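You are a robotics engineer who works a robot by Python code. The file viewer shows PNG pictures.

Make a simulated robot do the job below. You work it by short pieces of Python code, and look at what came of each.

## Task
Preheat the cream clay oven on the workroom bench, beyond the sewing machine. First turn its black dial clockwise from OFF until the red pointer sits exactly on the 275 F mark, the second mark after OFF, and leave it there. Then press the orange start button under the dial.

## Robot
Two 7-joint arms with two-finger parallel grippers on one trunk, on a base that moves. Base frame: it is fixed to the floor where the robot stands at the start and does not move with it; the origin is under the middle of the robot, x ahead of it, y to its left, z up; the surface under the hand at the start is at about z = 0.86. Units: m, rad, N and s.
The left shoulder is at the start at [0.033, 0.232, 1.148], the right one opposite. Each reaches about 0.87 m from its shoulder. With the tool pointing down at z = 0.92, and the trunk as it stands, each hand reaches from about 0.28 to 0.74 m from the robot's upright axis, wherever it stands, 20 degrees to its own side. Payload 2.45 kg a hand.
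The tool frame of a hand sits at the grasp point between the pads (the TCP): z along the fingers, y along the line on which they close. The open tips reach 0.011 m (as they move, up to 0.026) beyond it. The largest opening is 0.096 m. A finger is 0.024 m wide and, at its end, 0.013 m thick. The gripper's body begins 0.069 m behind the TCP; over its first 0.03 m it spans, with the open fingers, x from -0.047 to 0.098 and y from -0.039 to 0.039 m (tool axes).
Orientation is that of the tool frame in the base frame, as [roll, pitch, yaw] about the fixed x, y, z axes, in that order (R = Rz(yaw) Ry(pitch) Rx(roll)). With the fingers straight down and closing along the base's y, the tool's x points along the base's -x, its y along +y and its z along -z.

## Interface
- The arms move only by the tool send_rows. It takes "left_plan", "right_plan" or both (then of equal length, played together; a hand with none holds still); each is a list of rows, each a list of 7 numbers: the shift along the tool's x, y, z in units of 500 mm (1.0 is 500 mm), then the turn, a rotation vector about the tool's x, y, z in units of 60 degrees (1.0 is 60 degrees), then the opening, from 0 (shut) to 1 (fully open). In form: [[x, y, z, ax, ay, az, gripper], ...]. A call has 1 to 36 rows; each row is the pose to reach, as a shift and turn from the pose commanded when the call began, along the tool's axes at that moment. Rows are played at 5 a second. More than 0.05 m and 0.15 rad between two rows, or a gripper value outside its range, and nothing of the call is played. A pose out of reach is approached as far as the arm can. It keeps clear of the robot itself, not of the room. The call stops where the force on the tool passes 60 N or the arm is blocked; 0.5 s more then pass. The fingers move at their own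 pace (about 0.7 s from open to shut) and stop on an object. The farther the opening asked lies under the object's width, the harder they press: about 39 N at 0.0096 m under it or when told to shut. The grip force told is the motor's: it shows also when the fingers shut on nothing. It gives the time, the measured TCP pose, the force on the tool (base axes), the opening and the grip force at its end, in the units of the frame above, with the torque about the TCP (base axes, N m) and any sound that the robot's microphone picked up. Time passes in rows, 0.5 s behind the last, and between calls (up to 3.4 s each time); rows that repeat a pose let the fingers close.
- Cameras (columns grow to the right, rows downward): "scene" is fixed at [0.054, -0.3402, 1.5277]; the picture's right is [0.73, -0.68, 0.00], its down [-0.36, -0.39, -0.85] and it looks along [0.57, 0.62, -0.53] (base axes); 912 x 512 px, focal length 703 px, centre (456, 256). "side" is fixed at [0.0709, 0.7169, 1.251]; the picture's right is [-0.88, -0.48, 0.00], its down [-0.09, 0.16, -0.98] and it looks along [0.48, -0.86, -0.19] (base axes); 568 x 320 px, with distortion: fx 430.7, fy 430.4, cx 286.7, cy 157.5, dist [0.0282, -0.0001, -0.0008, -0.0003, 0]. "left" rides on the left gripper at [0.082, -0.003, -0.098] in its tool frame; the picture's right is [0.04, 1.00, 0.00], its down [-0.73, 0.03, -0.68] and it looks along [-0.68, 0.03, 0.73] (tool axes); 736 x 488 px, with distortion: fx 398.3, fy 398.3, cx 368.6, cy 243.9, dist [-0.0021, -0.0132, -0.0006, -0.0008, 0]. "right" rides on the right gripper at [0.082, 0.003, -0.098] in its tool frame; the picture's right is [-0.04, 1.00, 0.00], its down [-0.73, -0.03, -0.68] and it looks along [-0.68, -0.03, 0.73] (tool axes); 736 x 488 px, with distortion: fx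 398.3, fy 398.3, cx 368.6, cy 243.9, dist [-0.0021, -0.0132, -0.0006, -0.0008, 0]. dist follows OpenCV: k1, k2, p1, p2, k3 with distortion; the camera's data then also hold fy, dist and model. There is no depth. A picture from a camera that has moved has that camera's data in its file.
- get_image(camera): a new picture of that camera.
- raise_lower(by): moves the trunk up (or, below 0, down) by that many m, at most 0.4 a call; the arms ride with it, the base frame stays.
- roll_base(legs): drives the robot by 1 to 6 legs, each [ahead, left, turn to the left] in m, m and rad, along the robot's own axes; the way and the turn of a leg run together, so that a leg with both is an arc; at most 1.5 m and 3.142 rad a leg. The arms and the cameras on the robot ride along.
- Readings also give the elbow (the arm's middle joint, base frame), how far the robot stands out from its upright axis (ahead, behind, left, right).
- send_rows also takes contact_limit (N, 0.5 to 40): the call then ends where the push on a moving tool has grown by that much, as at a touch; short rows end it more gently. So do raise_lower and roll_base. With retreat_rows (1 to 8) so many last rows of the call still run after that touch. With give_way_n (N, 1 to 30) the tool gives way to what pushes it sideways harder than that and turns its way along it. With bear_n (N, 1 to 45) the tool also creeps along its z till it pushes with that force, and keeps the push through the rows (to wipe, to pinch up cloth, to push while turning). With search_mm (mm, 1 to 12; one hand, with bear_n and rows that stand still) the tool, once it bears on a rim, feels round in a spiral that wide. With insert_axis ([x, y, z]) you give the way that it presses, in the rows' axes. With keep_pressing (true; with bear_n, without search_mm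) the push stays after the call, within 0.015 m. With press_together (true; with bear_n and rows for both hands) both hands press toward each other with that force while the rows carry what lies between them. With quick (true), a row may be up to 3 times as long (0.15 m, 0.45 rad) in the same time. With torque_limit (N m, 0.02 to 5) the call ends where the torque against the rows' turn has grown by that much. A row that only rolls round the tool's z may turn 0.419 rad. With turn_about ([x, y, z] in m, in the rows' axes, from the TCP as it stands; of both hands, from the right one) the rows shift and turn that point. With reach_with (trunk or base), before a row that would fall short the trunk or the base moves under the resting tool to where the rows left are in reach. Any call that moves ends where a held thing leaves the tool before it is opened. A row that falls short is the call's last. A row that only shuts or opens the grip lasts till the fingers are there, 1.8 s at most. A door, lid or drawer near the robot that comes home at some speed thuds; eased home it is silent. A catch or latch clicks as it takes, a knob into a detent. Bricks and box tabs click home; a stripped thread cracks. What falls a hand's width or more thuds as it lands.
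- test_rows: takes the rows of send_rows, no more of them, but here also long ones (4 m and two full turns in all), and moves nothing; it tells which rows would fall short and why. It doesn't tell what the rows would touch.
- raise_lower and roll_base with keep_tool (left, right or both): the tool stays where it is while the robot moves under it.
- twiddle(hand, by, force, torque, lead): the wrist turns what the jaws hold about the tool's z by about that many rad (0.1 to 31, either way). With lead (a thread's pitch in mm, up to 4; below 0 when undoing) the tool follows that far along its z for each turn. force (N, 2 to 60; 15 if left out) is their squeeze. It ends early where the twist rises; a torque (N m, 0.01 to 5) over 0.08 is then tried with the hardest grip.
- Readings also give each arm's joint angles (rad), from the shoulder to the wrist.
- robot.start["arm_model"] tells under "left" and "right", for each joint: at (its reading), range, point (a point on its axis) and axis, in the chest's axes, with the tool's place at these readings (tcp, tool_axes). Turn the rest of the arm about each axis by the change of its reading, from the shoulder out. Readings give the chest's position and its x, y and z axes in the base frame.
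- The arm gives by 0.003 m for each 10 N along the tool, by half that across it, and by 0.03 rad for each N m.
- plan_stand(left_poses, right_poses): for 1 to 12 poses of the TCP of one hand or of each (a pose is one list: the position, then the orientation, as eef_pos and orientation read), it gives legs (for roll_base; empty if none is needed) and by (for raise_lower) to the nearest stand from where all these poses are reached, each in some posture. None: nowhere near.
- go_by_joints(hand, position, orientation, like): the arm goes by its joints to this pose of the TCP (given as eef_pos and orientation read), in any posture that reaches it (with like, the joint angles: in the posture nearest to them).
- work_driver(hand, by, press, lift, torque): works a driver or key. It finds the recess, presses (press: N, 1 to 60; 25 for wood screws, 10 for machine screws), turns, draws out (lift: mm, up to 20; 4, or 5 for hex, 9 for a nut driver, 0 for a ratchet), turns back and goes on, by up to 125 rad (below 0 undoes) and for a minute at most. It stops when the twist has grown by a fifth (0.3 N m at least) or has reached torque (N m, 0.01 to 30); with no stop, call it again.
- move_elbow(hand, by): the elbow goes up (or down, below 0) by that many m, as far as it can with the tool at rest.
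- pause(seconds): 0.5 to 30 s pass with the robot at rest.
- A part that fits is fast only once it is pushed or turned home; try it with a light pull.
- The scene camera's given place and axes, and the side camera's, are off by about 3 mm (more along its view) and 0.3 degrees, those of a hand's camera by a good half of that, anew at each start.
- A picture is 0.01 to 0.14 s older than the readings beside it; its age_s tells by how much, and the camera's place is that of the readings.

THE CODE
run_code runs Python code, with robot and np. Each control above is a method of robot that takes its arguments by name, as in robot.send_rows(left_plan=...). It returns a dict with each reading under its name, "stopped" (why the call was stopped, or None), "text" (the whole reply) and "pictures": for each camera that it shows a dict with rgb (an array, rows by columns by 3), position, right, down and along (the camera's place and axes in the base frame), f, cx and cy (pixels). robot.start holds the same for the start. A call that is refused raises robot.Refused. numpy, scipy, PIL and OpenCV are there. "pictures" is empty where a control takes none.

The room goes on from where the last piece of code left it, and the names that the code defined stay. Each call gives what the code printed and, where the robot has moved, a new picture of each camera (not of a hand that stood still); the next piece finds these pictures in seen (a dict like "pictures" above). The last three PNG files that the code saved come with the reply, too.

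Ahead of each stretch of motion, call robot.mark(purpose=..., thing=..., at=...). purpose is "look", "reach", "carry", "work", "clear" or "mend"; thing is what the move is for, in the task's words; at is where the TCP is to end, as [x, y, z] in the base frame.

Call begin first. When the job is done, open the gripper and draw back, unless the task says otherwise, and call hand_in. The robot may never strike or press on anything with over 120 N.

Request:
begin()

```text
The code runs in /workdir/runs/start0.
clock: 0.0
left_eef_pos: [0.4853, 0.3174, 1.229]
left_orientation: [-3.14, 0.001, -3.14]
left_ft_force: [0.2, -0.1, 0.4]
left_wrist_torque: [0.0, 0.03, 0.0]
left_grip_width: 0.0961
left_grasp_force: 0.0
left_joint angles: [-0.438, 2.464, 0.74, 1.429, 2.314, -1.679, 0.45]
left_elbow: [0.1875, 0.4289, 1.3835]
right_eef_pos: [0.4758, -0.1145, 1.1714]
right_orientation: [3.14, -0.002, 3.141]
right_ft_force: [0.2, 0.3, -0.2]
right_wrist_torque: [0.02, 0.04, -0.02]
right_grip_width: 0.0962
right_grasp_force: 0.1
right_joint angles: [2.044, 0.515, -1.456, 1.578, -1.199, 1.871, -1.998]
right_elbow: [0.3177, -0.3754, 1.2785]
trunk travel left (down, up): [-0.316, 0.251]
robot x, y, heading: [-0.0004, 0.0009, 0.005]
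stands out: [0.535, 0.276, 0.514, 0.444]
chest position: [0.0184, 0.0019, 1.148]
chest axes: [[0.9977, -0.0001, -0.0673], [0.0, 1.0, -0.001], [0.0673, 0.001, 0.9977]]
at 0 s; pictures: scene, right, left, side
```

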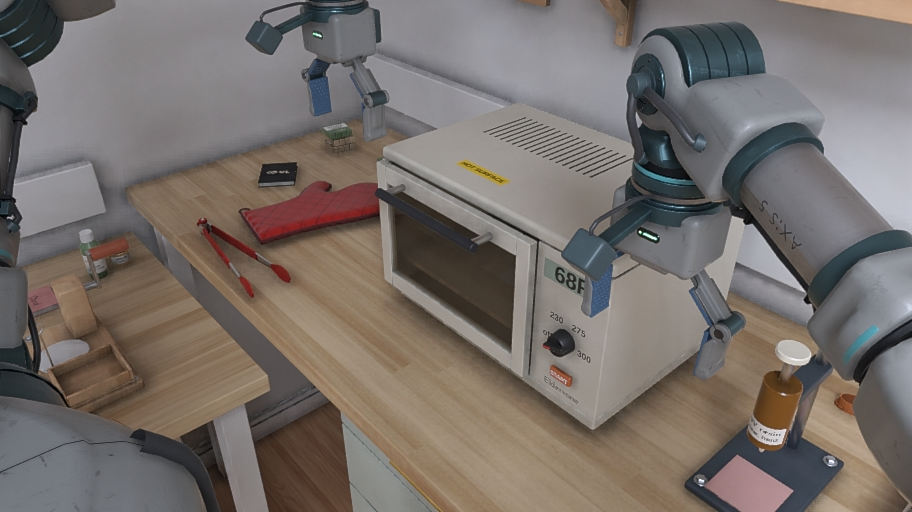

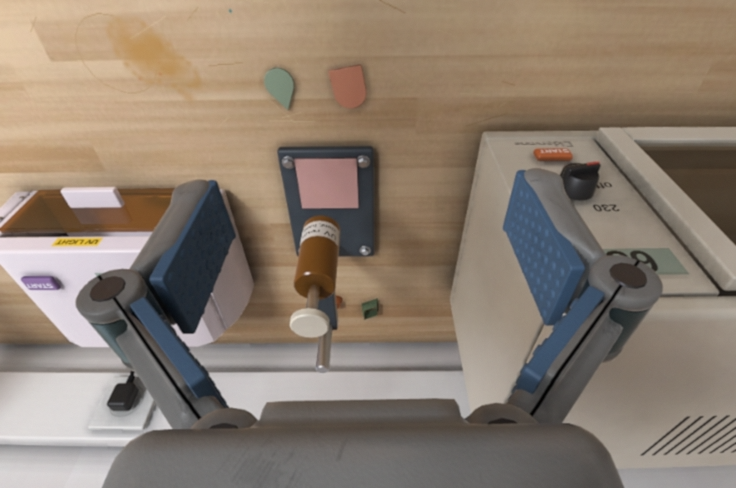

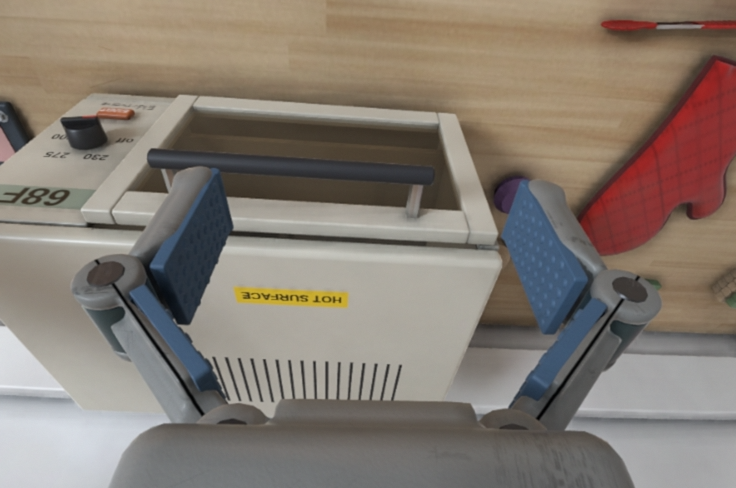

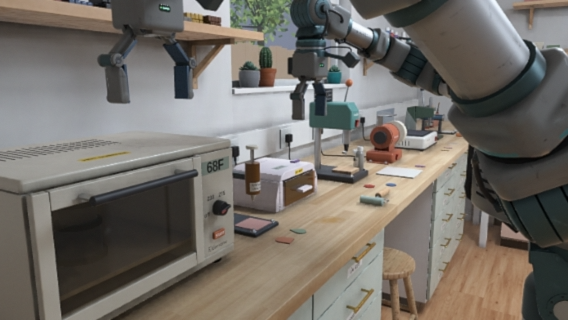

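```python
import numpy as np, cv2
from PIL import Image
S=robot.start
print(S.keys())
P=S['pictures']
for k,v in P.items():
    print(k,{a:(b if a!='rgb' else b.shape) for a,b in v.items()})
def crop(p,box,s,name):
    im=Image.fromarray(p['rgb']).crop(box)
    im=im.resize((im.width*s,im.height*s),Image.BICUBIC); im.save(name)
crop(P['scene'],(510,240,630,440),6,'a.png')
crop(P['right'],(470,110,700,310),5,'b.png')
crop(P['left'],(0,80,200,240),5,'c.png')
print(S['arm_model'])
```

```text
dict_keys(['stopped', 'text', 'clock', 'left_eef_pos', 'left_orientation', 'left_ft_force', 'left_wrist_torque', 'left_grip_width', 'left_grasp_force', 'left_joint angles', 'left_elbow', 'right_eef_pos', 'right_orientation', 'right_ft_force', 'right_wrist_torque', 'right_grip_width', 'right_grasp_force', 'right_joint angles', 'right_elbow', 'trunk travel left (down, up)', 'robot x, y, heading', 'stands out', 'chest position', 'chest axes', 'pictures', 'arm_model'])
scene {'position': array([ 0.054 , -0.3402,  1.5277]), 'right': array([ 0.7348, -0.6782,  0.    ]), 'down': array([-0.3602, -0.3902, -0.8473]), 'along': array([ 0.5747,  0.6227, -0.531 ]), 'f': 703.4, 'cx': 456.0, 'cy': 256.0, 'age_s': 0.119, 'rgb': (512, 912, 3)}
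right {'position': array([ 0.3921, -0.1103,  1.2685]), 'right': array([ 0.0402,  0.9992, -0.0023]), 'down': array([ 0.7333, -0.0279,  0.6793]), 'along': array([ 0.6787, -0.0289, -0.7338]), 'f': 398.3, 'cx': 368.6, 'cy': 243.9, 'fy': 398.3, 'dist': array([-0.0021, -0.0132, -0.0006, -0.0008,  0.    ]), 'model': 'radial', 'age_s': 0.044, 'rgb': (488, 736, 3)}
left {'position': array([0.4033, 0.3144, 1.3265]), 'right': array([-0.0419,  0.9991, -0.0011]), 'down': array([0.7333, 0.0314, 0.6792]), 'along': array([ 0.6786,  0.0276, -0.734 ]), 'f': 398.3, 'cx': 368.6, 'cy': 243.9, 'fy': 398.3, 'dist': array([-0.0021, -0.0132, -0.0006, -0.0008,  0.    ]), 'model': 'radial', 'age_s': 0.049, 'rgb': (488, 736, 3)}
side {'position': array([0.0709, 0.7169, 1.251 ]), 'right': array([-0.875 , -0.4842,  0.    ]), 'down': array([-0.0911,  0.1646, -0.9822]), 'along': array([ 0.4755, -0.8594, -0.1881]), 'f': 430.7, 'cx': 286.7, 'cy': 157.5, 'fy': 430.4, 'dist': array([ 0.0282, -0.0001, -0.0008, -0.0003,  0.    ]), 'model': 'radial', 'age_s': 0.075, 'rgb': (320, 568, 3)}
{'left': {'at': [-0.43843, 2.4644, 0.74002, 1.42995, 2.315, -1.67848, 0.45117], 'range': [[-1.15192, 2.96706], [-0.40143, 2.56563], [-2.56563, 2.56563], [0.03491, 2.51327], [-2.86234, 2.86234], [-2.00713, 2.00713], [-3.00197, 3.00197]], 'point': [[0.0151, 0.1603, 0.0012], [0.0151, 0.2313, 0.0013], [0.0489, 0.2957, 0.0741], [0.1534, 0.4301, 0.2463], [0.2494, 0.4074, 0.2846], [0.4401, 0.3142, 0.3214], [0.4441, 0.3143, 0.2665]], 'axis': [[0.0001, -1.0, -0.001], [0.9072, 0.0005, -0.4207], [-0.3278, -0.626, -0.7076], [0.4171, 0.5762, -0.7029], [-0.8853, 0.4325, -0.1708], [-0.4338, -0.9005, -0.0318], [-0.0714, -0.0008, 0.9974]], 'slides': [False, False, False, False, False, False, False], 'tcp': [0.4549, 0.3144, 0.1153], 'tool_axes':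 [[-0.9974, -0.0012, -0.0714], [-0.0013, 1.0, 0.0007], [0.0714, 0.0008, -0.9974]]}, 'right': {'at': [2.04361, 0.51452, -1.45526, 1.5783, -1.19956, 1.87064, -1.99823], 'range': [[-1.15192, 2.96706], [-0.40143, 2.56563], [-2.56563, 2.56563], [0.03491, 2.51327], [-2.86234, 2.86234], [-2.00713, 2.00713], [-3.00197, 3.00197]], 'point': [[0.0151, -0.1625, 0.0009], [0.0152, -0.2335, 0.0008], [0.0948, -0.2842, 0.0419], [0.2922, -0.3762, 0.1478], [0.3539, -0.303, 0.1929], [0.4348, -0.116, 0.2628], [0.4387, -0.1159, 0.208]], 'axis': [[0.0001, -1.0, -0.001], [0.4591, 0.0009, -0.8884], [0.7734, -0.4925, 0.3992], [-0.5064, -0.1012, 0.8563], [0.3756, 0.8681, 0.3247], [-0.9071, 0.4162, -0.0635], [0.0709, 0.0022, -0.9975]], 'slides': [False, False, False, False, False, False, False], 'tcp': [0.4494, -0.1155, 0.0568], 'tool_axes': [[-0.9975, 0.0019, -0.0709], [0.0017, 1.0, 0.0023], [0.0709, 0.0022, -0.9975]]}}
at 0 s; pictures: a.png, b.png, c.png
```

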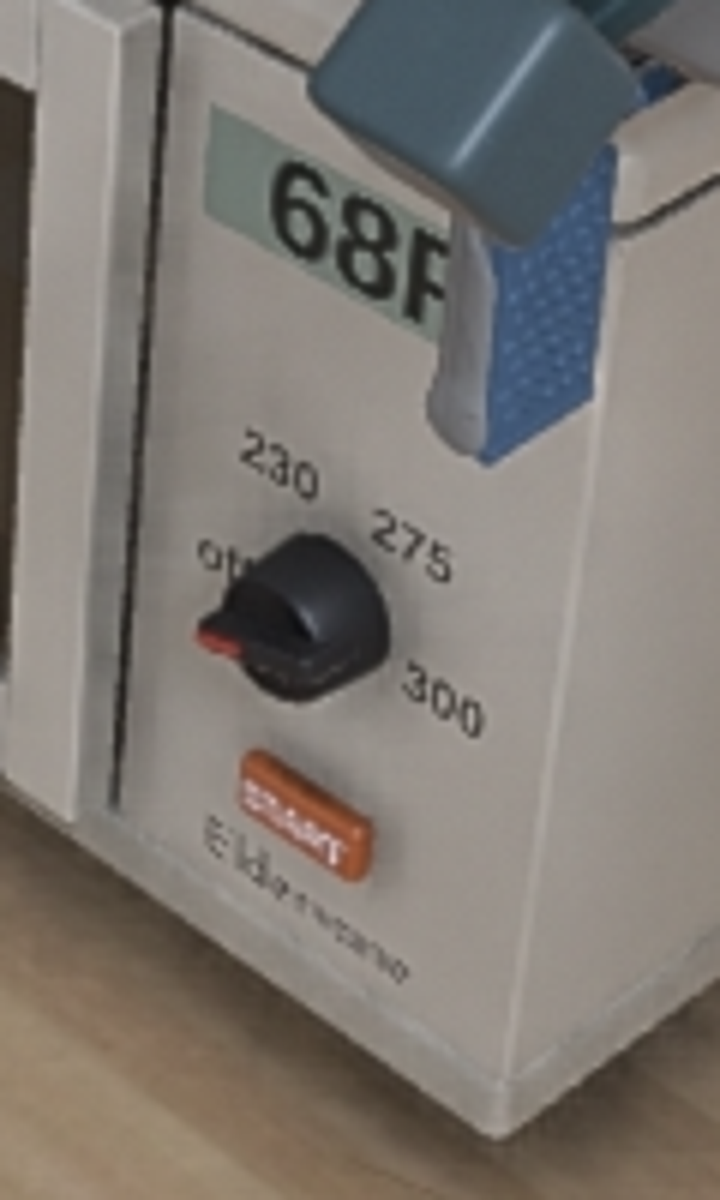

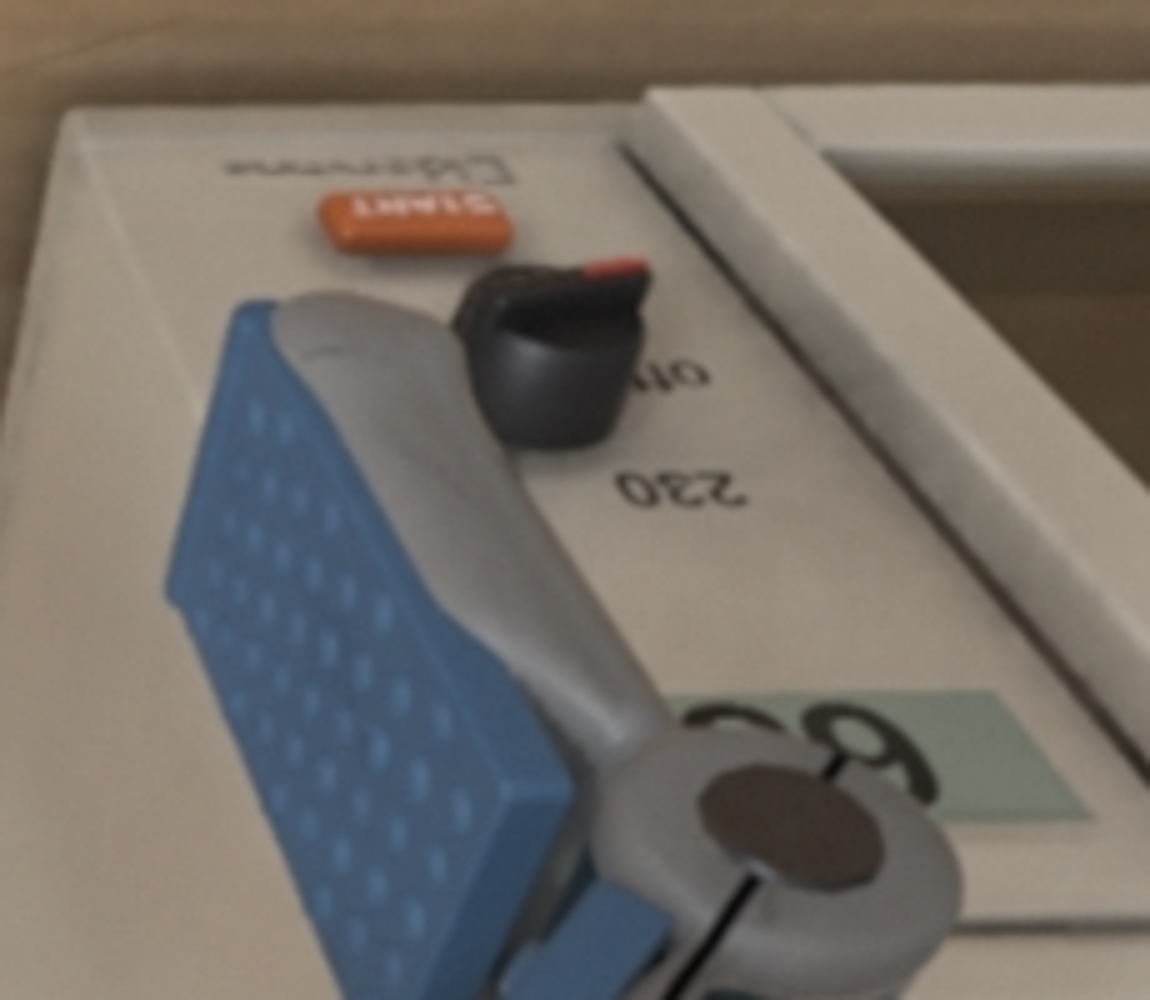

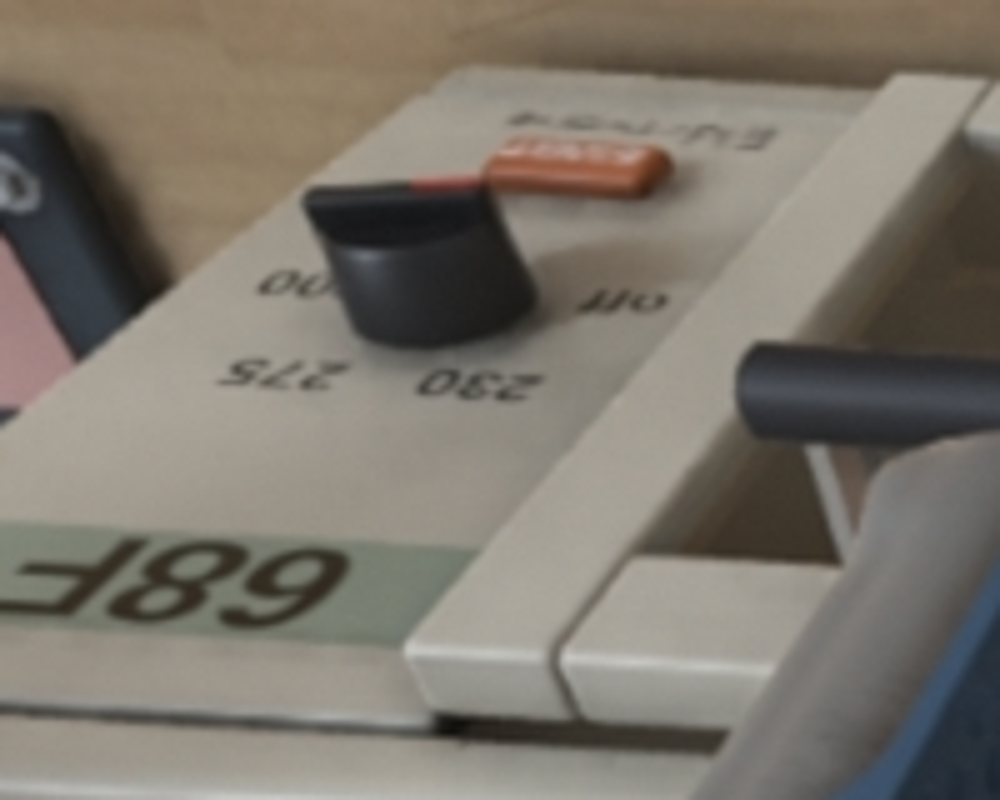

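```python
from scipy.spatial.transform import Rotation as Rot
def ray(p,uv):
    K=np.array([[p['f'],0,p['cx']],[0,p.get('fy',p['f']),p['cy']],[0,0,1.]])
    d=np.array(p.get('dist',np.zeros(5)),float)
    n=cv2.undistortPoints(np.array([[uv]],float),K,d)[0,0]
    v=n[0]*p['right']+n[1]*p['down']+p['along']
    return np.array(p['position'],float),v/np.linalg.norm(v)
def proj(p,X):
    X=np.atleast_2d(X)-p['position']
    c=np.stack([X@p['right'],X@p['down'],X@p['along']],1)
    K=np.array([[p['f'],0,p['cx']],[0,p.get('fy',p['f']),p['cy']],[0,0,1.]])
    d=np.array(p.get('dist',np.zeros(5)),float)
    return cv2.projectPoints(c,np.zeros(3),np.zeros(3),K,d)[0][:,0]
def tri(obs):
    A=np.zeros((3,3));b=np.zeros(3)
    for p,uv in obs:
        o,v=ray(p,uv);M=np.eye(3)-np.outer(v,v);A+=M;b+=M@o
    X=np.linalg.solve(A,b)
    return X,[np.round(proj(p,X)[0]-uv,1) for p,uv in obs]
def cu(o,s,xy): return np.array(o)+(np.array(xy)+.5)/s-.5
sc=lambda *xy:(P['scene'],cu((510,240),6,xy))
rt=lambda *xy:(P['right'],cu((470,110),5,xy))
lf=lambda *xy:(P['left'],cu((0,80),5,xy))
F={'230':[sc(279,465),rt(681,490),lf(480,385)],
'275':[sc(412,546),lf(285,374)],
'red':[sc(219,641),rt(615,268),lf(447,184)],
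'start':[sc(294,824),rt(423,205),lf(571,153)],
'dispTL':[sc(213,102),rt(1093,820)],
'dispBL':[sc(206,212),rt(995,692)],
'o':[sc(210,553),rt(688,375),lf(650,302)],
'brand':[sc(305,903),rt(370,168),lf(640,130)],
'corner':[sc(497,1135),rt(68,110),lf(462,68)]}
for k,o in F.items():
    X,r=tri(o);print(k,X.round(4),r)
crop(P['side'],(180,140,260,270),8,'a.png')
crop(P['scene'],(360,90,760,450),3,'b.png')
crop(P['left'],(0,80,520,280),3,'c.png')
```

```text
230 [0.5996 0.0759 1.0126] [array([-1.4,  3.4]), array([2.1, 3.2]), array([-0.9,  1.8])]
275 [0.5991 0.0423 1.0143] [array([-1.8,  1.8]), array([-0.7,  3.3])]
red [0.5739 0.0673 0.9866] [array([-1.6,  3.6]), array([2.3, 3.5]), array([-1.2,  1.8])]
start [0.5919 0.0581 0.9341] [array([-1.7,  3.1]), array([1.5, 3.1]), array([-1.1,  1.3])]
dispTL [0.5884 0.089  1.0977] [array([-0.1,  3.2]), array([4.1, 5.1])]
dispBL [0.5732 0.0752 1.0873] [array([0.8, 2.5]), array([4.6, 2.9])]
o [0.6001 0.0917 0.9802] [array([-1.3,  3.7]), array([2.6, 3.2]), array([-1. ,  1.9])]
brand [0.5986 0.0582 0.9079] [array([-1.7,  3. ]), array([1.4, 3. ]), array([-1.2,  1.3])]
corner [0.5989 0.0044 0.8791] [array([-2. ,  3.7]), array([1.9, 3.1]), array([-1.6,  1.6])]
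at 0 s; pictures: a.png, b.png, c.png
```

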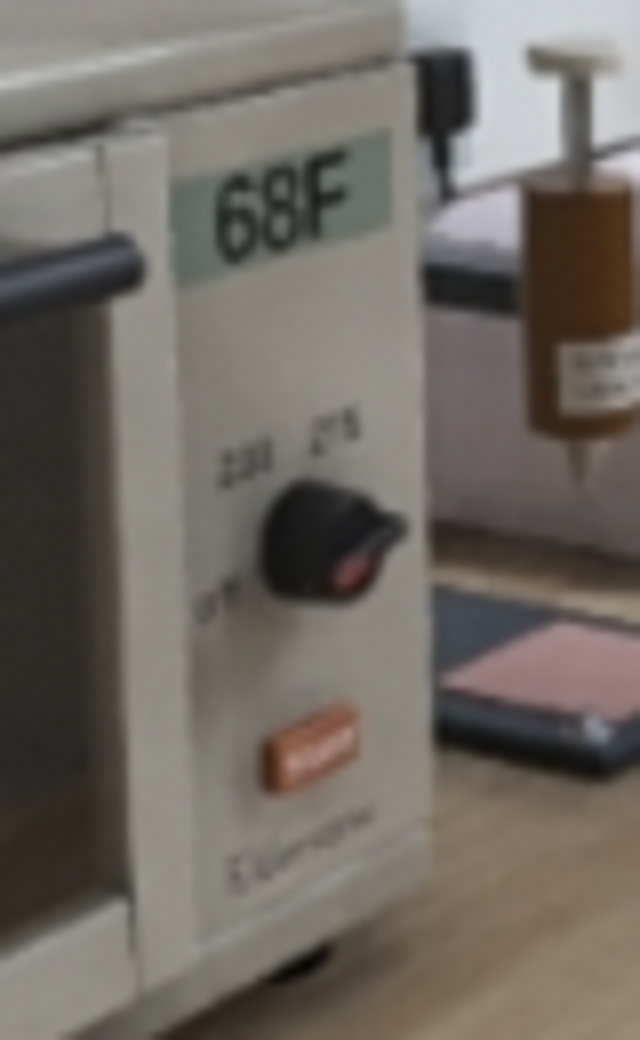

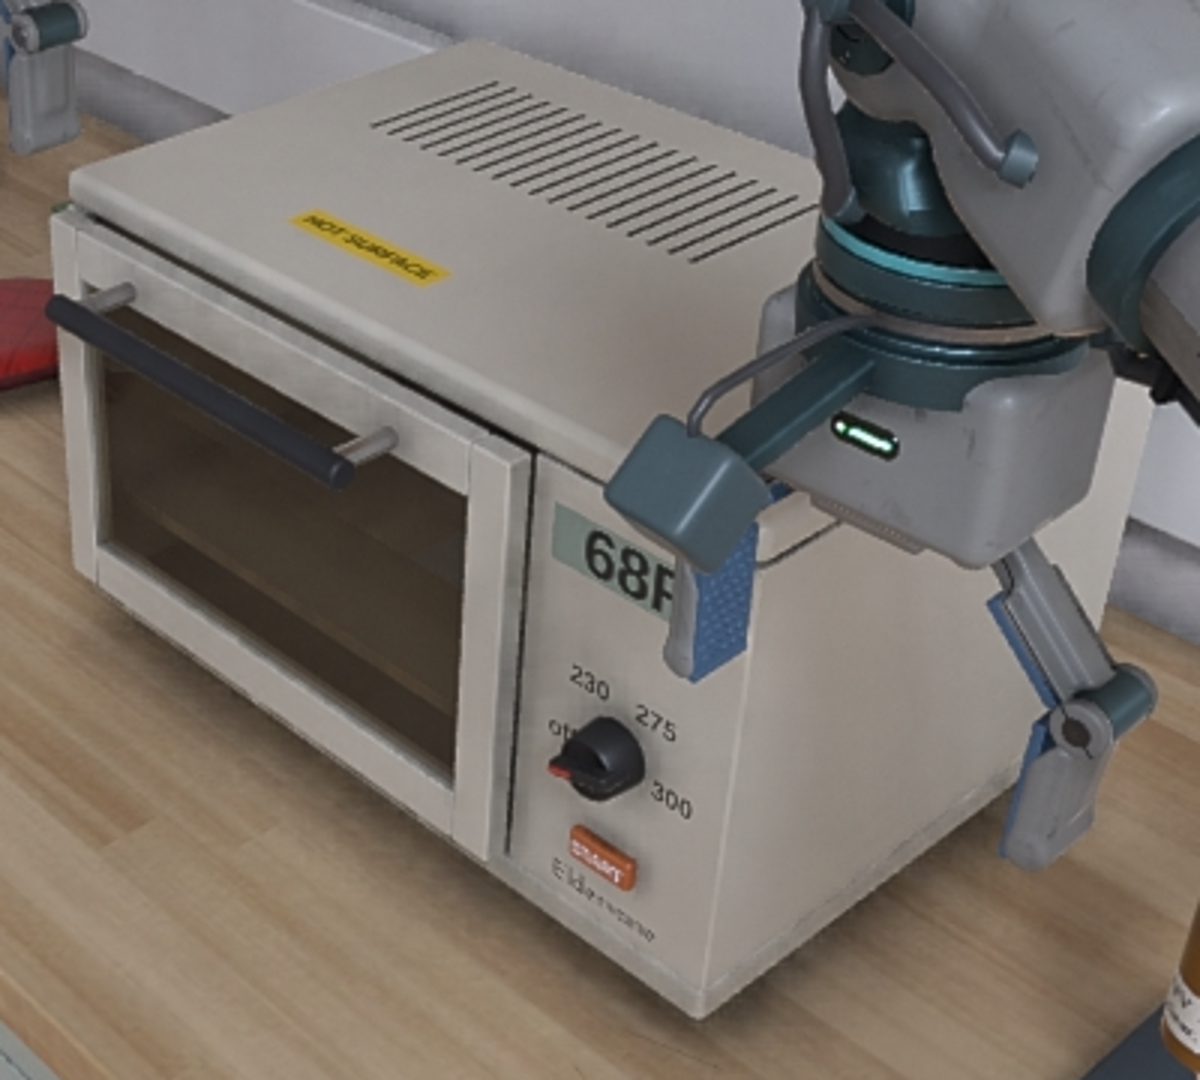

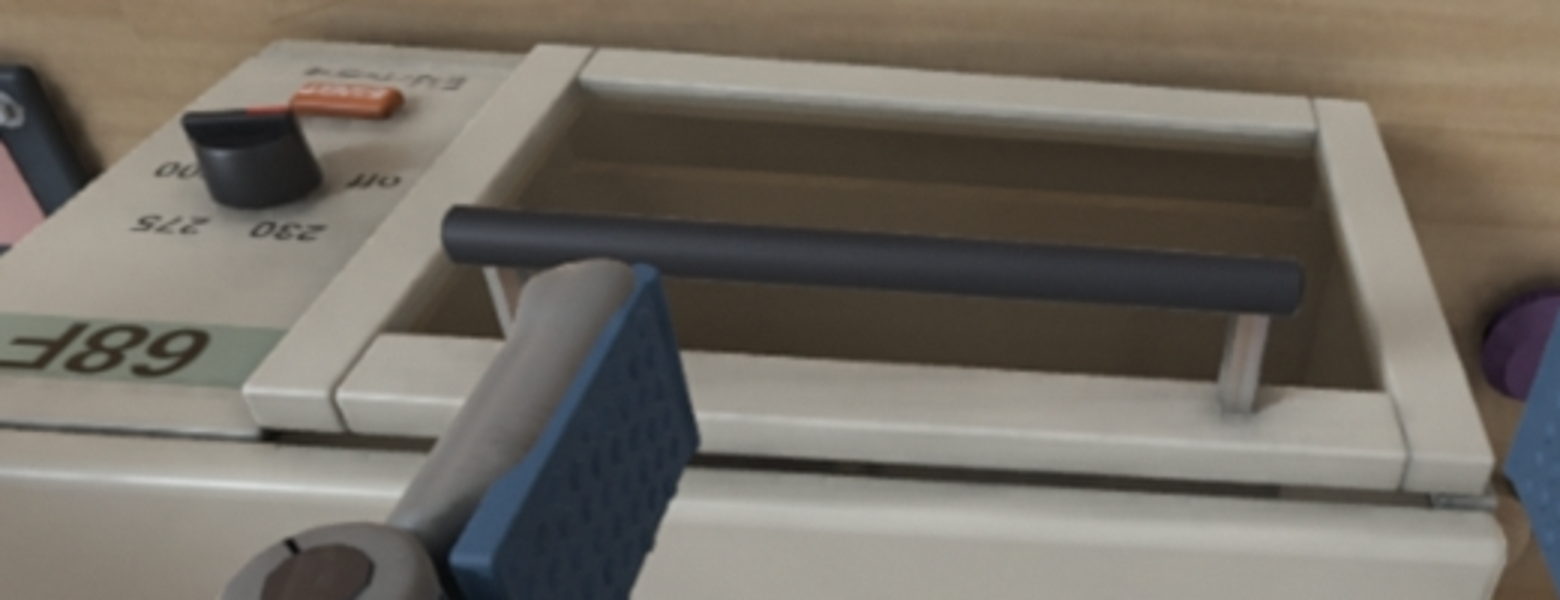

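```python
from scipy.optimize import least_squares
sd=lambda *xy:(P['side'],cu((180,140),8,xy))
sc3=lambda *xy:(P['scene'],cu((360,90),3,xy))
lf3=lambda *xy:(P['left'],cu((0,80),3,xy))
F['230'].append(sd(245,462));F['275'].append(sd(335,431));F['red'].append(sd(349,570));F['start'].append(sd(320,752));F['brand'].append(sd(300,850));F['o'].append(sd(207,611))
F['doorTR']=[sc3(513,462),lf3(244,390)]
F['doorTL']=[sc3(51,215),lf3(1490,461)]
F['doorBR']=[sc3(486,861),lf3(540,44),rt(647,90)]
F['doorBL']=[sc3(75,569),lf3(1366,102)]
F['winBR']=[sc3(451,790),lf3(581,81),rt(822,152)]
F['winTR']=[sc3(467,496),lf3(381,333)]
F['winBL']=[sc3(96,547),lf3(1317,132)]
def pert(p,d):
    q=dict(p);R=Rot.from_rotvec(d[3:]).as_matrix()
    q['position']=p['position']+d[:3]
    for k in('right','down','along'):q[k]=R@p[k]
    return q
cams=['scene','side','left','right'];sig={'scene':(.003,.3),'side':(.003,.3),'left':(.002,.3),'right':(.002,.3)}
names=list(F)
def which(p): return [c for c in cams if P[c] is p][0]
def res(x):
    Q={c:pert(P[c],x[6*i:6*i+6]) for i,c in enumerate(cams)}
    r=[]
    for i,c in enumerate(cams):
        r+=list(x[6*i:6*i+3]/sig[c][0])+list(x[6*i+3:6*i+6]/np.radians(sig[c][1]))
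    for j,n in enumerate(names):
        X=x[24+3*j:27+3*j]
        for p,uv in F[n]: r+=list((proj(Q[which(p)],X)[0]-uv)/.5)
    return np.array(r)
x0=np.r_[np.zeros(24),np.concatenate([tri(F[n])[0] for n in names])]
sol=least_squares(res,x0,x_scale=.003);x=sol.x
Q={c:pert(P[c],x[6*i:6*i+6]) for i,c in enumerate(cams)}
for i,c in enumerate(cams):print(c,(x[6*i:6*i+3]*1000).round(1),np.degrees(x[6*i+3:6*i+6]).round(2))
for j,n in enumerate(names):print(n,x[24+3*j:27+3*j].round(4))
print(np.abs(sol.fun[24:]).max()*.5)
def rect(p,xp,yc,zc,h=.06,n=600,yaw=0):
    u=(np.arange(n)+.5)/n*2*h-h
    U,V=np.meshgrid(u,u)
    X=np.stack([xp+U*np.sin(yaw),yc-U*np.cos(yaw),zc-V],-1).reshape(-1,3)
    uv=proj(p,X).reshape(n,n,2).astype(np.float32)
    return cv2.remap(p['rgb'],uv[...,0],uv[...,1],cv2.INTER_CUBIC)
xp=x[24]
Image.fromarray(np.hstack([rect(Q[c],xp,.059,.985) for c in('scene','left','right')])).save('a.png')
```

```text
scene [-1.   0.1 -1.6] [-0.12  0.29 -0.05]
side [ 0.4  0.2 -1.3] [0.06 0.12 0.05]
left [-0.4 -0.1  1.1] [-0.04 -0.02  0.05]
right [0.6 0.  0.2] [ 0.03 -0.16  0.  ]
230 [0.5995 0.075  1.0109]
275 [0.5985 0.0402 1.0108]
red [0.5739 0.0664 0.9845]
start [0.5921 0.0574 0.9317]
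dispTL [0.5992 0.0988 1.0857]
dispBL [0.5967 0.0966 1.0627]
o [0.6002 0.0908 0.9779]
brand [0.599  0.0576 0.9049]
corner [0.5993 0.0034 0.8761]
doorTR [0.5888 0.1136 1.1007]
doorTL [0.5988 0.4197 1.0994]
doorBR [0.5884 0.1137 0.896 ]
doorBL [0.5984 0.4205 0.8934]
winBR [0.5894 0.1368 0.9218]
winTR [0.5885 0.1356 1.0757]
winBL [0.5986 0.3988 0.9186]
0.41126662401592284
at 0 s; pictures: a.png
```

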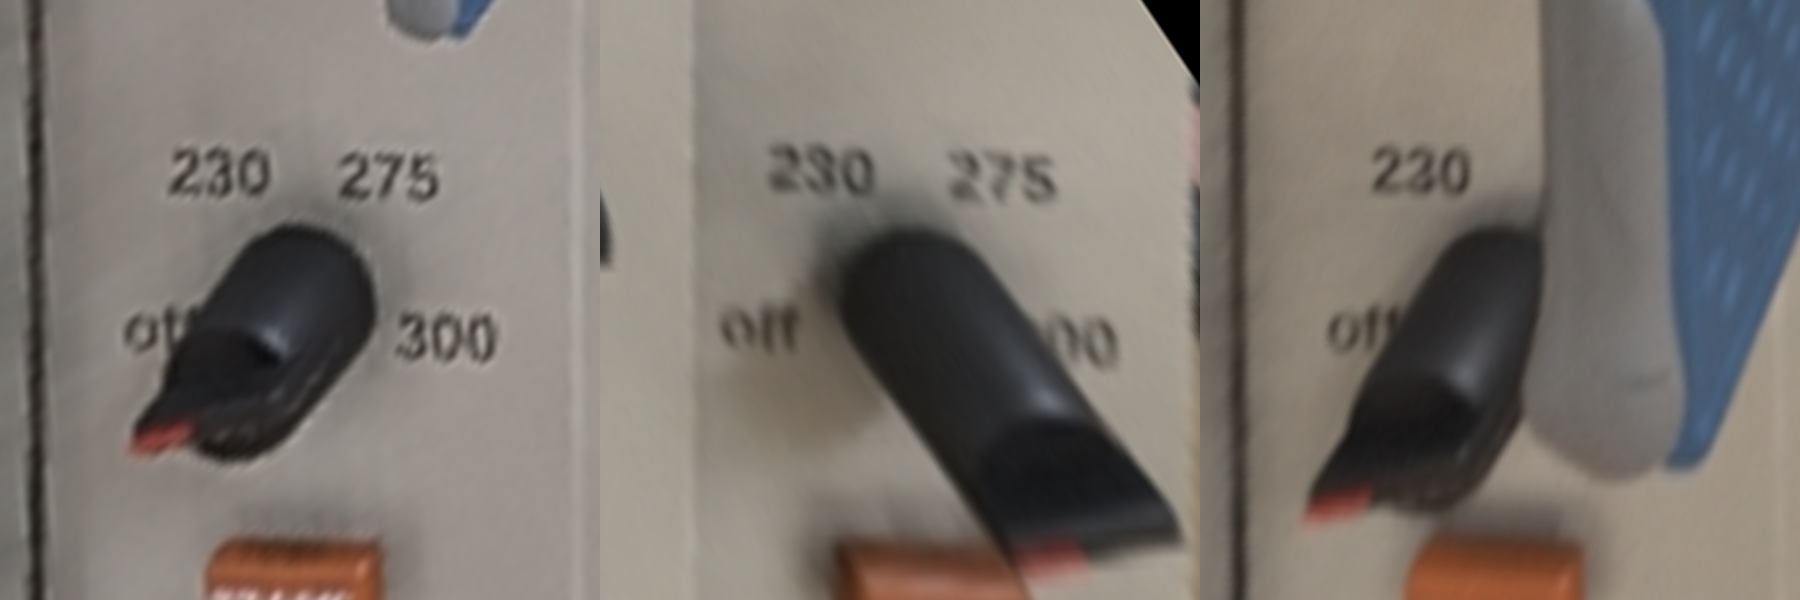

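```python
yaw=-0.0327
nrm=np.array([np.cos(yaw),np.sin(yaw),0]); up=np.array([0,0,1.]); rgt=np.cross(nrm,up)
C=np.array([0.599,0.0577,0.9865])
def Rtool(a,tilt=0):
    # tool z into the panel, tool x at clock angle a (deg, clockwise from up); tilt>0 points down
    a=np.radians(a);x=np.cos(a)*up+np.sin(a)*rgt
    R=np.stack([x,np.cross(nrm,x),nrm],1)
    return Rot.from_rotvec(-rgt*np.radians(tilt)).as_matrix()@R
def pose(r,h): return np.array(r[h+'_eef_pos']),Rot.from_euler('xyz',r[h+'_orientation']).as_matrix()
def row(p0,R0,p,R,g):
    return list(R0.T@(p-p0)/.5)+list(Rot.from_matrix(R0.T@R).as_rotvec()/np.radians(60))+[g]
def onz(p,uv,z):
    o,v=ray(p,uv);return o+v*(z-o[2])/v[2]
print('bench edge',onz(Q['scene'],(128,190),.86),onz(Q['scene'],(440,500),.86))
print('syringe stand',onz(Q['scene'],(686,484),.87),onz(Q['scene'],(843,462),.87))
print('syringe top',tri([(Q['scene'],(793,350)),(Q['right'],(309,323)),(Q['side'],(251,146))]))
def fk(h,q,r=S):
    m=S['arm_model'][h];R=np.eye(3);t=np.zeros(3);pts=[]
    for i in range(7):
        a=np.array(m['axis'][i]);a/=np.linalg.norm(a);p=np.array(m['point'][i])
        pts.append(R@p+t)
        Ri=Rot.from_rotvec(a*(q[i]-m['at'][i])).as_matrix()
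        t=t+R@(p-Ri@p);R=R@Ri
    Rc=np.array(r['chest axes']).T;pc=np.array(r['chest position'])
    return Rc@(R@np.array(m['tcp'])+t)+pc,Rc@R@np.array(m['tool_axes']).T,np.array(pts)@Rc.T+pc
def ik(h,p,R,q0,r=S):
    rg=np.array(S['arm_model'][h]['range']);q0=np.clip(q0,rg[:,0]+1e-3,rg[:,1]-1e-3)
    def f(q):
        a,b,_=fk(h,q,r);return np.r_[(a-p)*100,Rot.from_matrix(b@R.T).as_rotvec()*30,(q-q0)*.1]
    s=least_squares(f,q0,bounds=(rg[:,0],rg[:,1]));return s.x,np.linalg.norm(s.fun[:6])
for h in('right','left'):
    p0,R0=pose(S,h);print(h,fk(h,S[h+'_joint angles'])[0],p0)
    for a0 in(-105,75):
        pre=C-nrm*.10;gp=C-nrm*.029
        W=[(pre,Rtool(a0)),(gp,Rtool(a0)),(gp,Rtool(a0+70)),(gp,Rtool(a0+140))]
        print(a0,robot.test_rows(**{h+'_plan':[row(p0,R0,p,R,.5) for p,R in W]})['text'])
        q=np.array(S[h+'_joint angles']);pp,Rp=p0,R0
        for p,R in W:
            for t in np.linspace(.1,1,10):
                q,e=ik(h,pp+(p-pp)*t,Rp@Rot.from_rotvec(t*Rot.from_matrix(Rp.T@R).as_rotvec()).as_matrix(),q)
            pp,Rp=p,R;print('  ',q.round(2),round(e,3),fk(h,q)[2][3].round(3))
```

```text
bench edge [0.44026914 1.08658897 0.86      ] [0.39830458 0.06251915 0.86      ]
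syringe stand [ 0.61559793 -0.11966357  0.87      ] [ 0.78088592 -0.22895392  0.87      ]
syringe top (array([ 0.66443508, -0.17037535,  1.07244028]), [array([0.1, 0.3]), array([0.7, 1.3]), array([0.3, 0.2])])
right [ 0.47060546 -0.11393019  1.17453444] [ 0.4758 -0.1145  1.1714]
-105 right hand would fall short: row 4 (row 4: joint 3, 5 at its end (1 is at the shoulder); short by 0.002 m and 4.608 rad; another posture of the arm reaches the last pose; with reach_with the robot looks for a place from which the rows are in reach)
   [ 1.83 -0.14 -2.24  1.93 -2.86  1.92  0.51] 0.0 [ 0.367 -0.16   1.196]
   [ 1.86 -0.13 -2.3   1.74 -2.86  1.7   0.52] 0.0 [ 0.367 -0.166  1.205]
   [ 1.86 -0.13 -2.3   1.74 -2.86  1.7   1.74] 0.0 [ 0.367 -0.166  1.205]
   [ 1.86 -0.13 -2.3   1.74 -2.86  1.7   2.97] 0.0 [ 0.367 -0.166  1.205]
75 every row is in reach
   [ 2.05 -0.34 -2.41  1.93 -2.58  1.8  -2.33] 0.0 [ 0.333 -0.098  1.255]
   [ 2.03 -0.3  -2.49  1.74 -2.65  1.6  -2.38] 0.0 [ 0.341 -0.113  1.249]
   [ 1.86 -0.13 -2.3   1.74 -2.86  1.7  -1.4 ] 0.0 [ 0.367 -0.166  1.205]
   [ 1.86 -0.13 -2.3   1.74 -2.86  1.7  -0.18] 0.0 [ 0.367 -0.166  1.205]
left [0.48011608 0.31687216 1.23246359] [0.4853 0.3174 1.229 ]
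-105 left hand would fall short: row 1, 2, 3, 4 (row 1: joint 1, 2 at its end (1 is at the shoulder); short by 0.105 m and 0.576 rad; another posture of the arm reaches the last pose; with reach_with the robot looks for a place from which the rows are in reach)
   [-1.15  2.57  0.78  2.39 -0.14 -1.56  0.88] 8.045 [0.322 0.402 1.232]
   [-1.15  2.57  0.81  2.21 -0.12 -1.37  0.88] 8.343 [0.322 0.402 1.233]
   [-1.15  2.57  0.81  2.21 -0.12 -1.37 -0.34] 8.345 [0.322 0.402 1.233]
   [-1.15  2.57  0.81  2.21 -0.12 -1.37 -1.56] 8.344 [0.322 0.402 1.233]
75 left hand would fall short: row 1, 2, 3, 4 (row 1: joint 1, 7 at its end (1 is at the shoulder); short by 0.109 m and 0.681 rad; another posture of the arm reaches the last pose; with reach_with the robot looks for a place from which the rows are in reach)
   [-1.15  2.18  1.26  2.35  0.53 -1.01  3.  ] 22.9 [0.242 0.499 1.216]
   [-1.15  2.37  1.25  2.06  0.62 -0.94  3.  ] 22.125 [0.287 0.451 1.232]
   [-1.15  2.57  0.81  2.21 -0.12 -1.37  2.8 ] 8.34 [0.322 0.402 1.233]
   [-1.15  2.57  0.81  2.21 -0.12 -1.37  1.58] 8.341 [0.322 0.402 1.233]
at 0 s; pictures: scene, side
```

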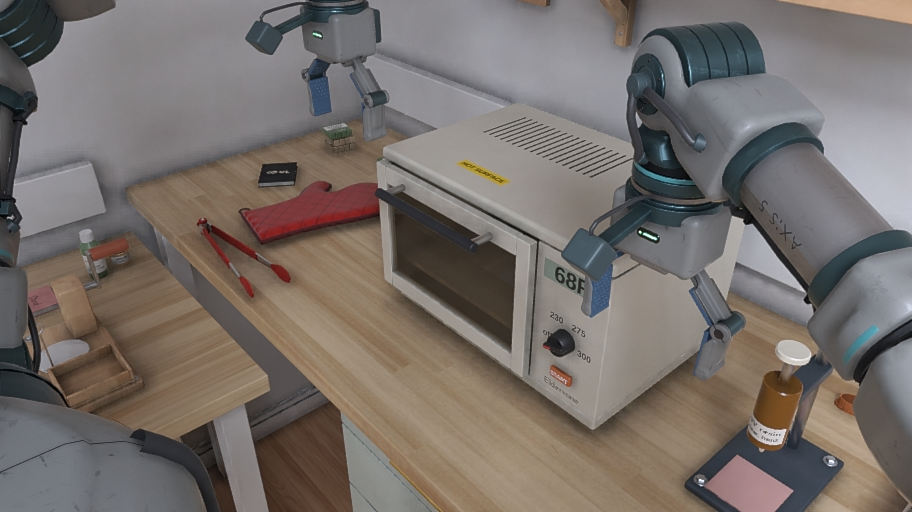

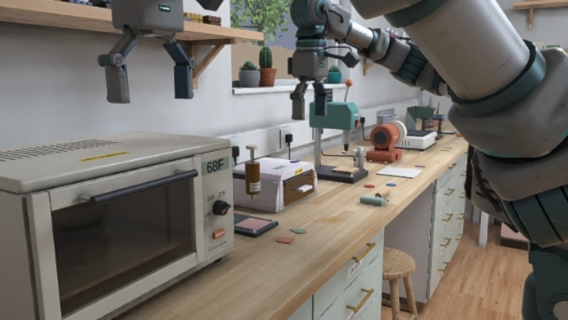

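```python
rng=np.random.default_rng(0)
gp=C-nrm*.029
for h in('right','left'):
    rg=np.array(S['arm_model'][h]['range']);out=[]
    for i in range(90):
        q,e=ik(h,gp,Rtool(-35),rng.uniform(rg[:,0],rg[:,1]))
        if e<.05 and not any(np.abs(q-o).max()<.2 for o in out): out.append(q)
    out.sort(key=lambda q:(np.sign(q[5]),fk(h,q)[2][3][2]))
    print(h,S[h+'_joint angles'])
    for q in out:print(q.round(2),'elbow',fk(h,q)[2][3].round(2),'margin',np.minimum(q-rg[:,0],rg[:,1]-q).min().round(2))
```

```text
right [2.044, 0.515, -1.456, 1.578, -1.199, 1.871, -1.998]
[ 0.29 -0.36 -0.6   1.74 -1.11 -0.8  -3.  ] elbow [ 0.13 -0.1   0.85] margin 0.0
[ 0.6  -0.04 -0.95  1.74 -0.9  -1.2  -2.7 ] elbow [ 0.22 -0.19  0.86] margin 0.3
[ 0.95  0.12 -1.33  1.74 -0.64 -1.5  -2.4 ] elbow [ 0.31 -0.24  0.94] margin 0.51
[ 1.33  0.14 -1.73  1.74 -0.32 -1.68 -2.05] elbow [ 0.36 -0.25  1.04] margin 0.32
[ 1.53  0.08 -1.94  1.74 -0.12 -1.73 -1.83] elbow [ 0.37 -0.23  1.1 ] margin 0.28
[ 1.82 -0.09 -2.25  1.74  0.22 -1.71 -1.46] elbow [ 0.37 -0.18  1.19] margin 0.29
[ 0.45 -0.17 -0.79  1.74  2.13  1.03  0.3 ] elbow [ 0.18 -0.15  0.85] margin 0.23
[ 0.25 -0.4  -0.57  1.74  2.01  0.75  0.1 ] elbow [ 0.12 -0.08  0.85] margin 0.0
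[ 0.72  0.03 -1.08  1.74  2.32  1.32  0.54] elbow [ 0.25 -0.22  0.88] margin 0.43
[ 0.98  0.13 -1.37  1.74  2.52  1.52  0.77] elbow [ 0.31 -0.25  0.94] margin 0.34
[ 1.19  0.15 -1.58  1.74  2.7   1.63  0.96] elbow [ 0.34 -0.25  1.  ] margin 0.17
[ 1.86 -0.13 -2.3   1.74 -2.86  1.7   1.74] elbow [ 0.37 -0.17  1.21] margin 0.0
[ 2.09 -0.38 -2.56  1.74 -2.56  1.54  2.08] elbow [ 0.32 -0.09  1.26] margin 0.01
left [-0.438, 2.464, 0.74, 1.429, 2.314, -1.679, 0.45]
[ 0.27 -0.04 -0.5   2.02 -0.67 -0.8  -1.96] elbow [0.13 0.2  0.82] margin 0.36
[ 0.13 -0.4  -0.26  2.02 -0.47 -0.57 -2.51] elbow [0.08 0.09 0.84] margin 0.0
[ 0.5   0.26 -0.8   2.02 -0.68 -1.06 -1.56] elbow [0.2  0.3  0.85] margin 0.5
[ 0.72  0.42 -1.06  2.02 -0.63 -1.23 -1.32] elbow [0.24 0.35 0.9 ] margin 0.5
[ 1.01  0.51 -1.39  2.02 -0.52 -1.39 -1.06] elbow [0.29 0.38 0.97] margin 0.5
[ 1.23  0.52 -1.63  2.02 -0.44 -1.49 -0.88] elbow [0.32 0.38 1.02] margin 0.5
[ 1.72  0.36 -2.19  2.02 -0.15 -1.64 -0.4 ] elbow [0.36 0.33 1.16] margin 0.37
[ 2.03  0.05 -2.57  2.02  0.15 -1.64  0.07] elbow [0.36 0.23 1.26] margin 0.0
[ 0.39  0.13 -0.65  2.02  2.45  0.94  1.41] elbow [0.17 0.26 0.83] margin 0.41
[ 0.56  0.31 -0.87  2.02  2.47  1.11  1.65] elbow [0.21 0.32 0.86] margin 0.39
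[ 0.81  0.46 -1.16  2.02  2.55  1.29  1.9 ] elbow [0.26 0.36 0.92] margin 0.32
at 0 s; pictures: none, as the robot has not moved
```

```python
def rows_of(p0,R0,W):
    out=[];prev=np.zeros(3)
    for p,R,g in W:
        v=Rot.from_matrix(R0.T@R).as_rotvec();n=np.linalg.norm(v)
        if n>1e-6:
            v=min([v,v*(n-2*np.pi)/n],key=lambda w:np.linalg.norm(w-prev))
        prev=v
        out.append([float(t) for t in list(R0.T@(p-p0)/.5)+list(v/np.radians(60))+[g]])
    return out
h='right';p0,R0=pose(S,h);rg=np.array(S['arm_model'][h]['range'])
B=np.array([0.5921,0.0574,0.9317])
for a0 in(-105,-120,-135):
    W=[(C-nrm*.08,Rtool(a0),.5),(gp,Rtool(a0),.5)]+[(gp,Rtool(a0+d),.5) for d in(35,70,105,120,140,150)]+[(C-nrm*.07,Rtool(a0+140),.5),(B-nrm*.05+up*.02,Rtool(0,25),0),(B-nrm*.018+up*.02,Rtool(0,25),0)]
    print(a0,robot.test_rows(right_plan=rows_of(p0,R0,W))['text'])
q0=np.array(S['right_joint angles'])
for a0,seed in((-70,[1.33,.14,-1.73,1.9,-.32,-1.8,-2.65]),(-50,[1.1,.14,-1.5,1.9,-.5,-1.7,-2.55]),(-105,[1.8,-.09,-2.25,1.9,.22,-1.8,-2.7]),(-105,[.98,.13,-1.37,1.9,2.52,1.7,-.45])):
    q1,e=ik(h,C-nrm*.08,Rtool(a0),np.array(seed));print(a0,q1.round(2),e)
    L=0;A=0;pp,Rp,_=fk(h,q0)
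    for t in np.linspace(0,1,9):
        p,R,J=fk(h,q0+(q1-q0)*t);L+=np.linalg.norm(p-pp);A+=Rot.from_matrix(R@Rp.T).magnitude();pp,Rp=p,R
        print('  ',p.round(2),'z',R[:,2].round(2),'cam',(p+R@[.1,0,-.1]).round(2),'wrist',J[5].round(2),'elb',J[3].round(2))
    print(L,A)
```

```text
-105 right hand would fall short: row 8, 9 (row 8: joint 5, 7 at its end (1 is at the shoulder); short by 0.002 m and 0.105 rad; another posture of the arm reaches the last pose; with reach_with the robot looks for a place from which the rows are in reach)
-120 every row is in reach
-135 every row is in reach
-70 [ 1.32  0.12 -1.77  1.88 -0.34 -1.84 -2.67] 3.0829214976713066e-05
   [ 0.47 -0.11  1.17] z [ 0.  0. -1.] cam [ 0.37 -0.11  1.27] wrist [ 0.47 -0.11  1.38] elb [ 0.32 -0.37  1.28]
   [ 0.47 -0.    1.13] z [-0.03  0.39 -0.92] cam [ 0.38 -0.05  1.22] wrist [ 0.48 -0.08  1.32] elb [ 0.34 -0.36  1.25]
   [0.46 0.1  1.12] z [-0.07  0.72 -0.69] cam [0.37 0.01 1.19] wrist [ 0.48 -0.05  1.26] elb [ 0.35 -0.34  1.22]
   [0.46 0.17 1.13] z [-0.02  0.93 -0.36] cam [0.37 0.07 1.16] wrist [ 0.47 -0.03  1.21] elb [ 0.36 -0.33  1.19]
   [0.48 0.2  1.14] z [ 0.15  0.99 -0.04] cam [0.37 0.12 1.15] wrist [ 0.45 -0.    1.15] elb [ 0.37 -0.31  1.16]
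   [0.51 0.2  1.14] z [0.42 0.89 0.17] cam [0.38 0.15 1.14] wrist [0.42 0.02 1.1 ] elb [ 0.37 -0.29  1.13]
   [0.54 0.17 1.11] z [0.71 0.66 0.23] cam [0.4  0.17 1.11] wrist [0.39 0.04 1.06] elb [ 0.37 -0.28  1.1 ]
   [0.55 0.12 1.05] z [0.93 0.34 0.15] cam [0.42 0.17 1.07] wrist [0.35 0.05 1.02] elb [ 0.37 -0.26  1.07]
   [0.52 0.06 0.99] z [ 1.   -0.03  0.  ] cam [0.42 0.16 1.02] wrist [0.31 0.07 0.99] elb [ 0.36 -0.24  1.04]
0.5814835739273244 3.1975047873210345
-50 [ 1.08  0.14 -1.55  1.88 -0.55 -1.73 -2.55] 3.9652983505751265e-05
   [ 0.47 -0.11  1.17] z [ 0.  0. -1.] cam [ 0.37 -0.11  1.27] wrist [ 0.47 -0.11  1.38] elb [ 0.32 -0.37  1.28]
   [ 0.47 -0.    1.13] z [-0.03  0.4  -0.92] cam [ 0.38 -0.05  1.22] wrist [ 0.48 -0.08  1.32] elb [ 0.34 -0.36  1.24]
   [0.47 0.09 1.12] z [-0.07  0.73 -0.68] cam [0.37 0.01 1.18] wrist [ 0.48 -0.06  1.26] elb [ 0.35 -0.34  1.21]
   [0.47 0.16 1.13] z [-0.03  0.94 -0.34] cam [0.37 0.06 1.16] wrist [ 0.47 -0.03  1.2 ] elb [ 0.36 -0.33  1.17]
   [0.48 0.2  1.14] z [0.13 0.99 0.01] cam [0.37 0.11 1.15] wrist [ 0.45 -0.01  1.14] elb [ 0.37 -0.31  1.13]
   [0.51 0.2  1.14] z [0.39 0.89 0.25] cam [0.38 0.14 1.14] wrist [0.43 0.01 1.09] elb [ 0.37 -0.3   1.09]
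   [0.53 0.17 1.12] z [0.69 0.65 0.33] cam [0.39 0.16 1.13] wrist [0.39 0.03 1.05] elb [ 0.36 -0.28  1.05]
   [0.54 0.12 1.06] z [0.92 0.33 0.22] cam [0.41 0.16 1.1 ] wrist [0.35 0.05 1.01] elb [ 0.35 -0.27  1.01]
   [0.52 0.06 0.99] z [ 1.   -0.03  0.  ] cam [0.42 0.14 1.05] wrist [0.31 0.07 0.99] elb [ 0.33 -0.25  0.97]
0.5782314079251368 3.317823269502828
-105 [ 1.8  -0.1  -2.22  1.88  0.23 -1.87 -2.68] 3.6552235124065974e-05
   [ 0.47 -0.11  1.17] z [ 0.  0. -1.] cam [ 0.37 -0.11  1.27] wrist [ 0.47 -0.11  1.38] elb [ 0.32 -0.37  1.28]
   [0.46 0.01 1.14] z [-0.07  0.37 -0.93] cam [ 0.36 -0.04  1.23] wrist [ 0.47 -0.07  1.33] elb [ 0.33 -0.35  1.27]
   [0.44 0.11 1.13] z [-0.13  0.67 -0.73] cam [0.35 0.02 1.2 ] wrist [ 0.46 -0.03  1.28] elb [ 0.35 -0.32  1.26]
   [0.43 0.19 1.13] z [-0.08  0.88 -0.47] cam [0.34 0.09 1.17] wrist [0.45 0.   1.22] elb [ 0.36 -0.3   1.25]
   [0.45 0.23 1.12] z [ 0.12  0.96 -0.24] cam [0.34 0.15 1.15] wrist [0.43 0.03 1.17] elb [ 0.36 -0.27  1.24]
   [0.49 0.24 1.1 ] z [ 0.41  0.9  -0.11] cam [0.36 0.19 1.12] wrist [0.4  0.05 1.12] elb [ 0.37 -0.25  1.23]
   [0.52 0.21 1.05] z [ 0.72  0.69 -0.08] cam [0.38 0.21 1.07] wrist [0.38 0.06 1.07] elb [ 0.37 -0.22  1.21]
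   [0.54 0.14 1.01] z [ 0.93  0.35 -0.08] cam [0.41 0.2  1.01] wrist [0.35 0.07 1.03] elb [ 0.37 -0.2   1.2 ]
   [0.52 0.06 0.99] z [ 1.   -0.03  0.  ] cam [0.42 0.16 0.96] wrist [0.31 0.07 0.99] elb [ 0.37 -0.17  1.19]
0.6293373499970275 3.0542559071352056
-105 [ 0.97  0.13 -1.44  1.88  2.49  1.66 -0.47] 3.0023490972359428e-05
   [ 0.47 -0.11  1.17] z [ 0.  0. -1.] cam [ 0.37 -0.11  1.27] wrist [ 0.47 -0.11  1.38] elb [ 0.32 -0.37  1.28]
   [ 0.38 -0.06  1.14] z [-0.51  0.11 -0.85] cam [ 0.34 -0.08  1.28] wrist [ 0.48 -0.08  1.32] elb [ 0.34 -0.36  1.24]
   [ 0.3  -0.03  1.16] z [-0.9   0.11 -0.43] cam [ 0.34 -0.05  1.3 ] wrist [ 0.48 -0.06  1.25] elb [ 0.36 -0.34  1.2 ]
   [ 0.27 -0.03  1.22] z [-0.99  0.01  0.13] cam [ 0.38 -0.03  1.31] wrist [ 0.47 -0.03  1.19] elb [ 0.36 -0.33  1.15]
   [ 0.3  -0.03  1.27] z [-0.75 -0.13  0.65] cam [ 0.44 -0.01  1.28] wrist [ 0.45 -0.01  1.14] elb [ 0.37 -0.31  1.11]
   [ 0.37 -0.03  1.28] z [-0.25 -0.24  0.94] cam [0.49 0.03 1.22] wrist [0.43 0.01 1.09] elb [ 0.36 -0.3   1.06]
   [ 0.46 -0.02  1.23] z [ 0.35 -0.26  0.9 ] cam [0.51 0.07 1.13] wrist [0.39 0.03 1.05] elb [ 0.35 -0.28  1.02]
   [0.52 0.01 1.12] z [ 0.82 -0.19  0.54] cam [0.48 0.12 1.04] wrist [0.35 0.05 1.01] elb [ 0.33 -0.26  0.98]
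   [0.52 0.06 0.99] z [ 1.   -0.03  0.  ] cam [0.42 0.16 0.96] wrist [0.31 0.07 0.99] elb [ 0.31 -0.25  0.94]
0.7770032472941817 4.838806414424956
at 0 s; pictures: scene, side
```

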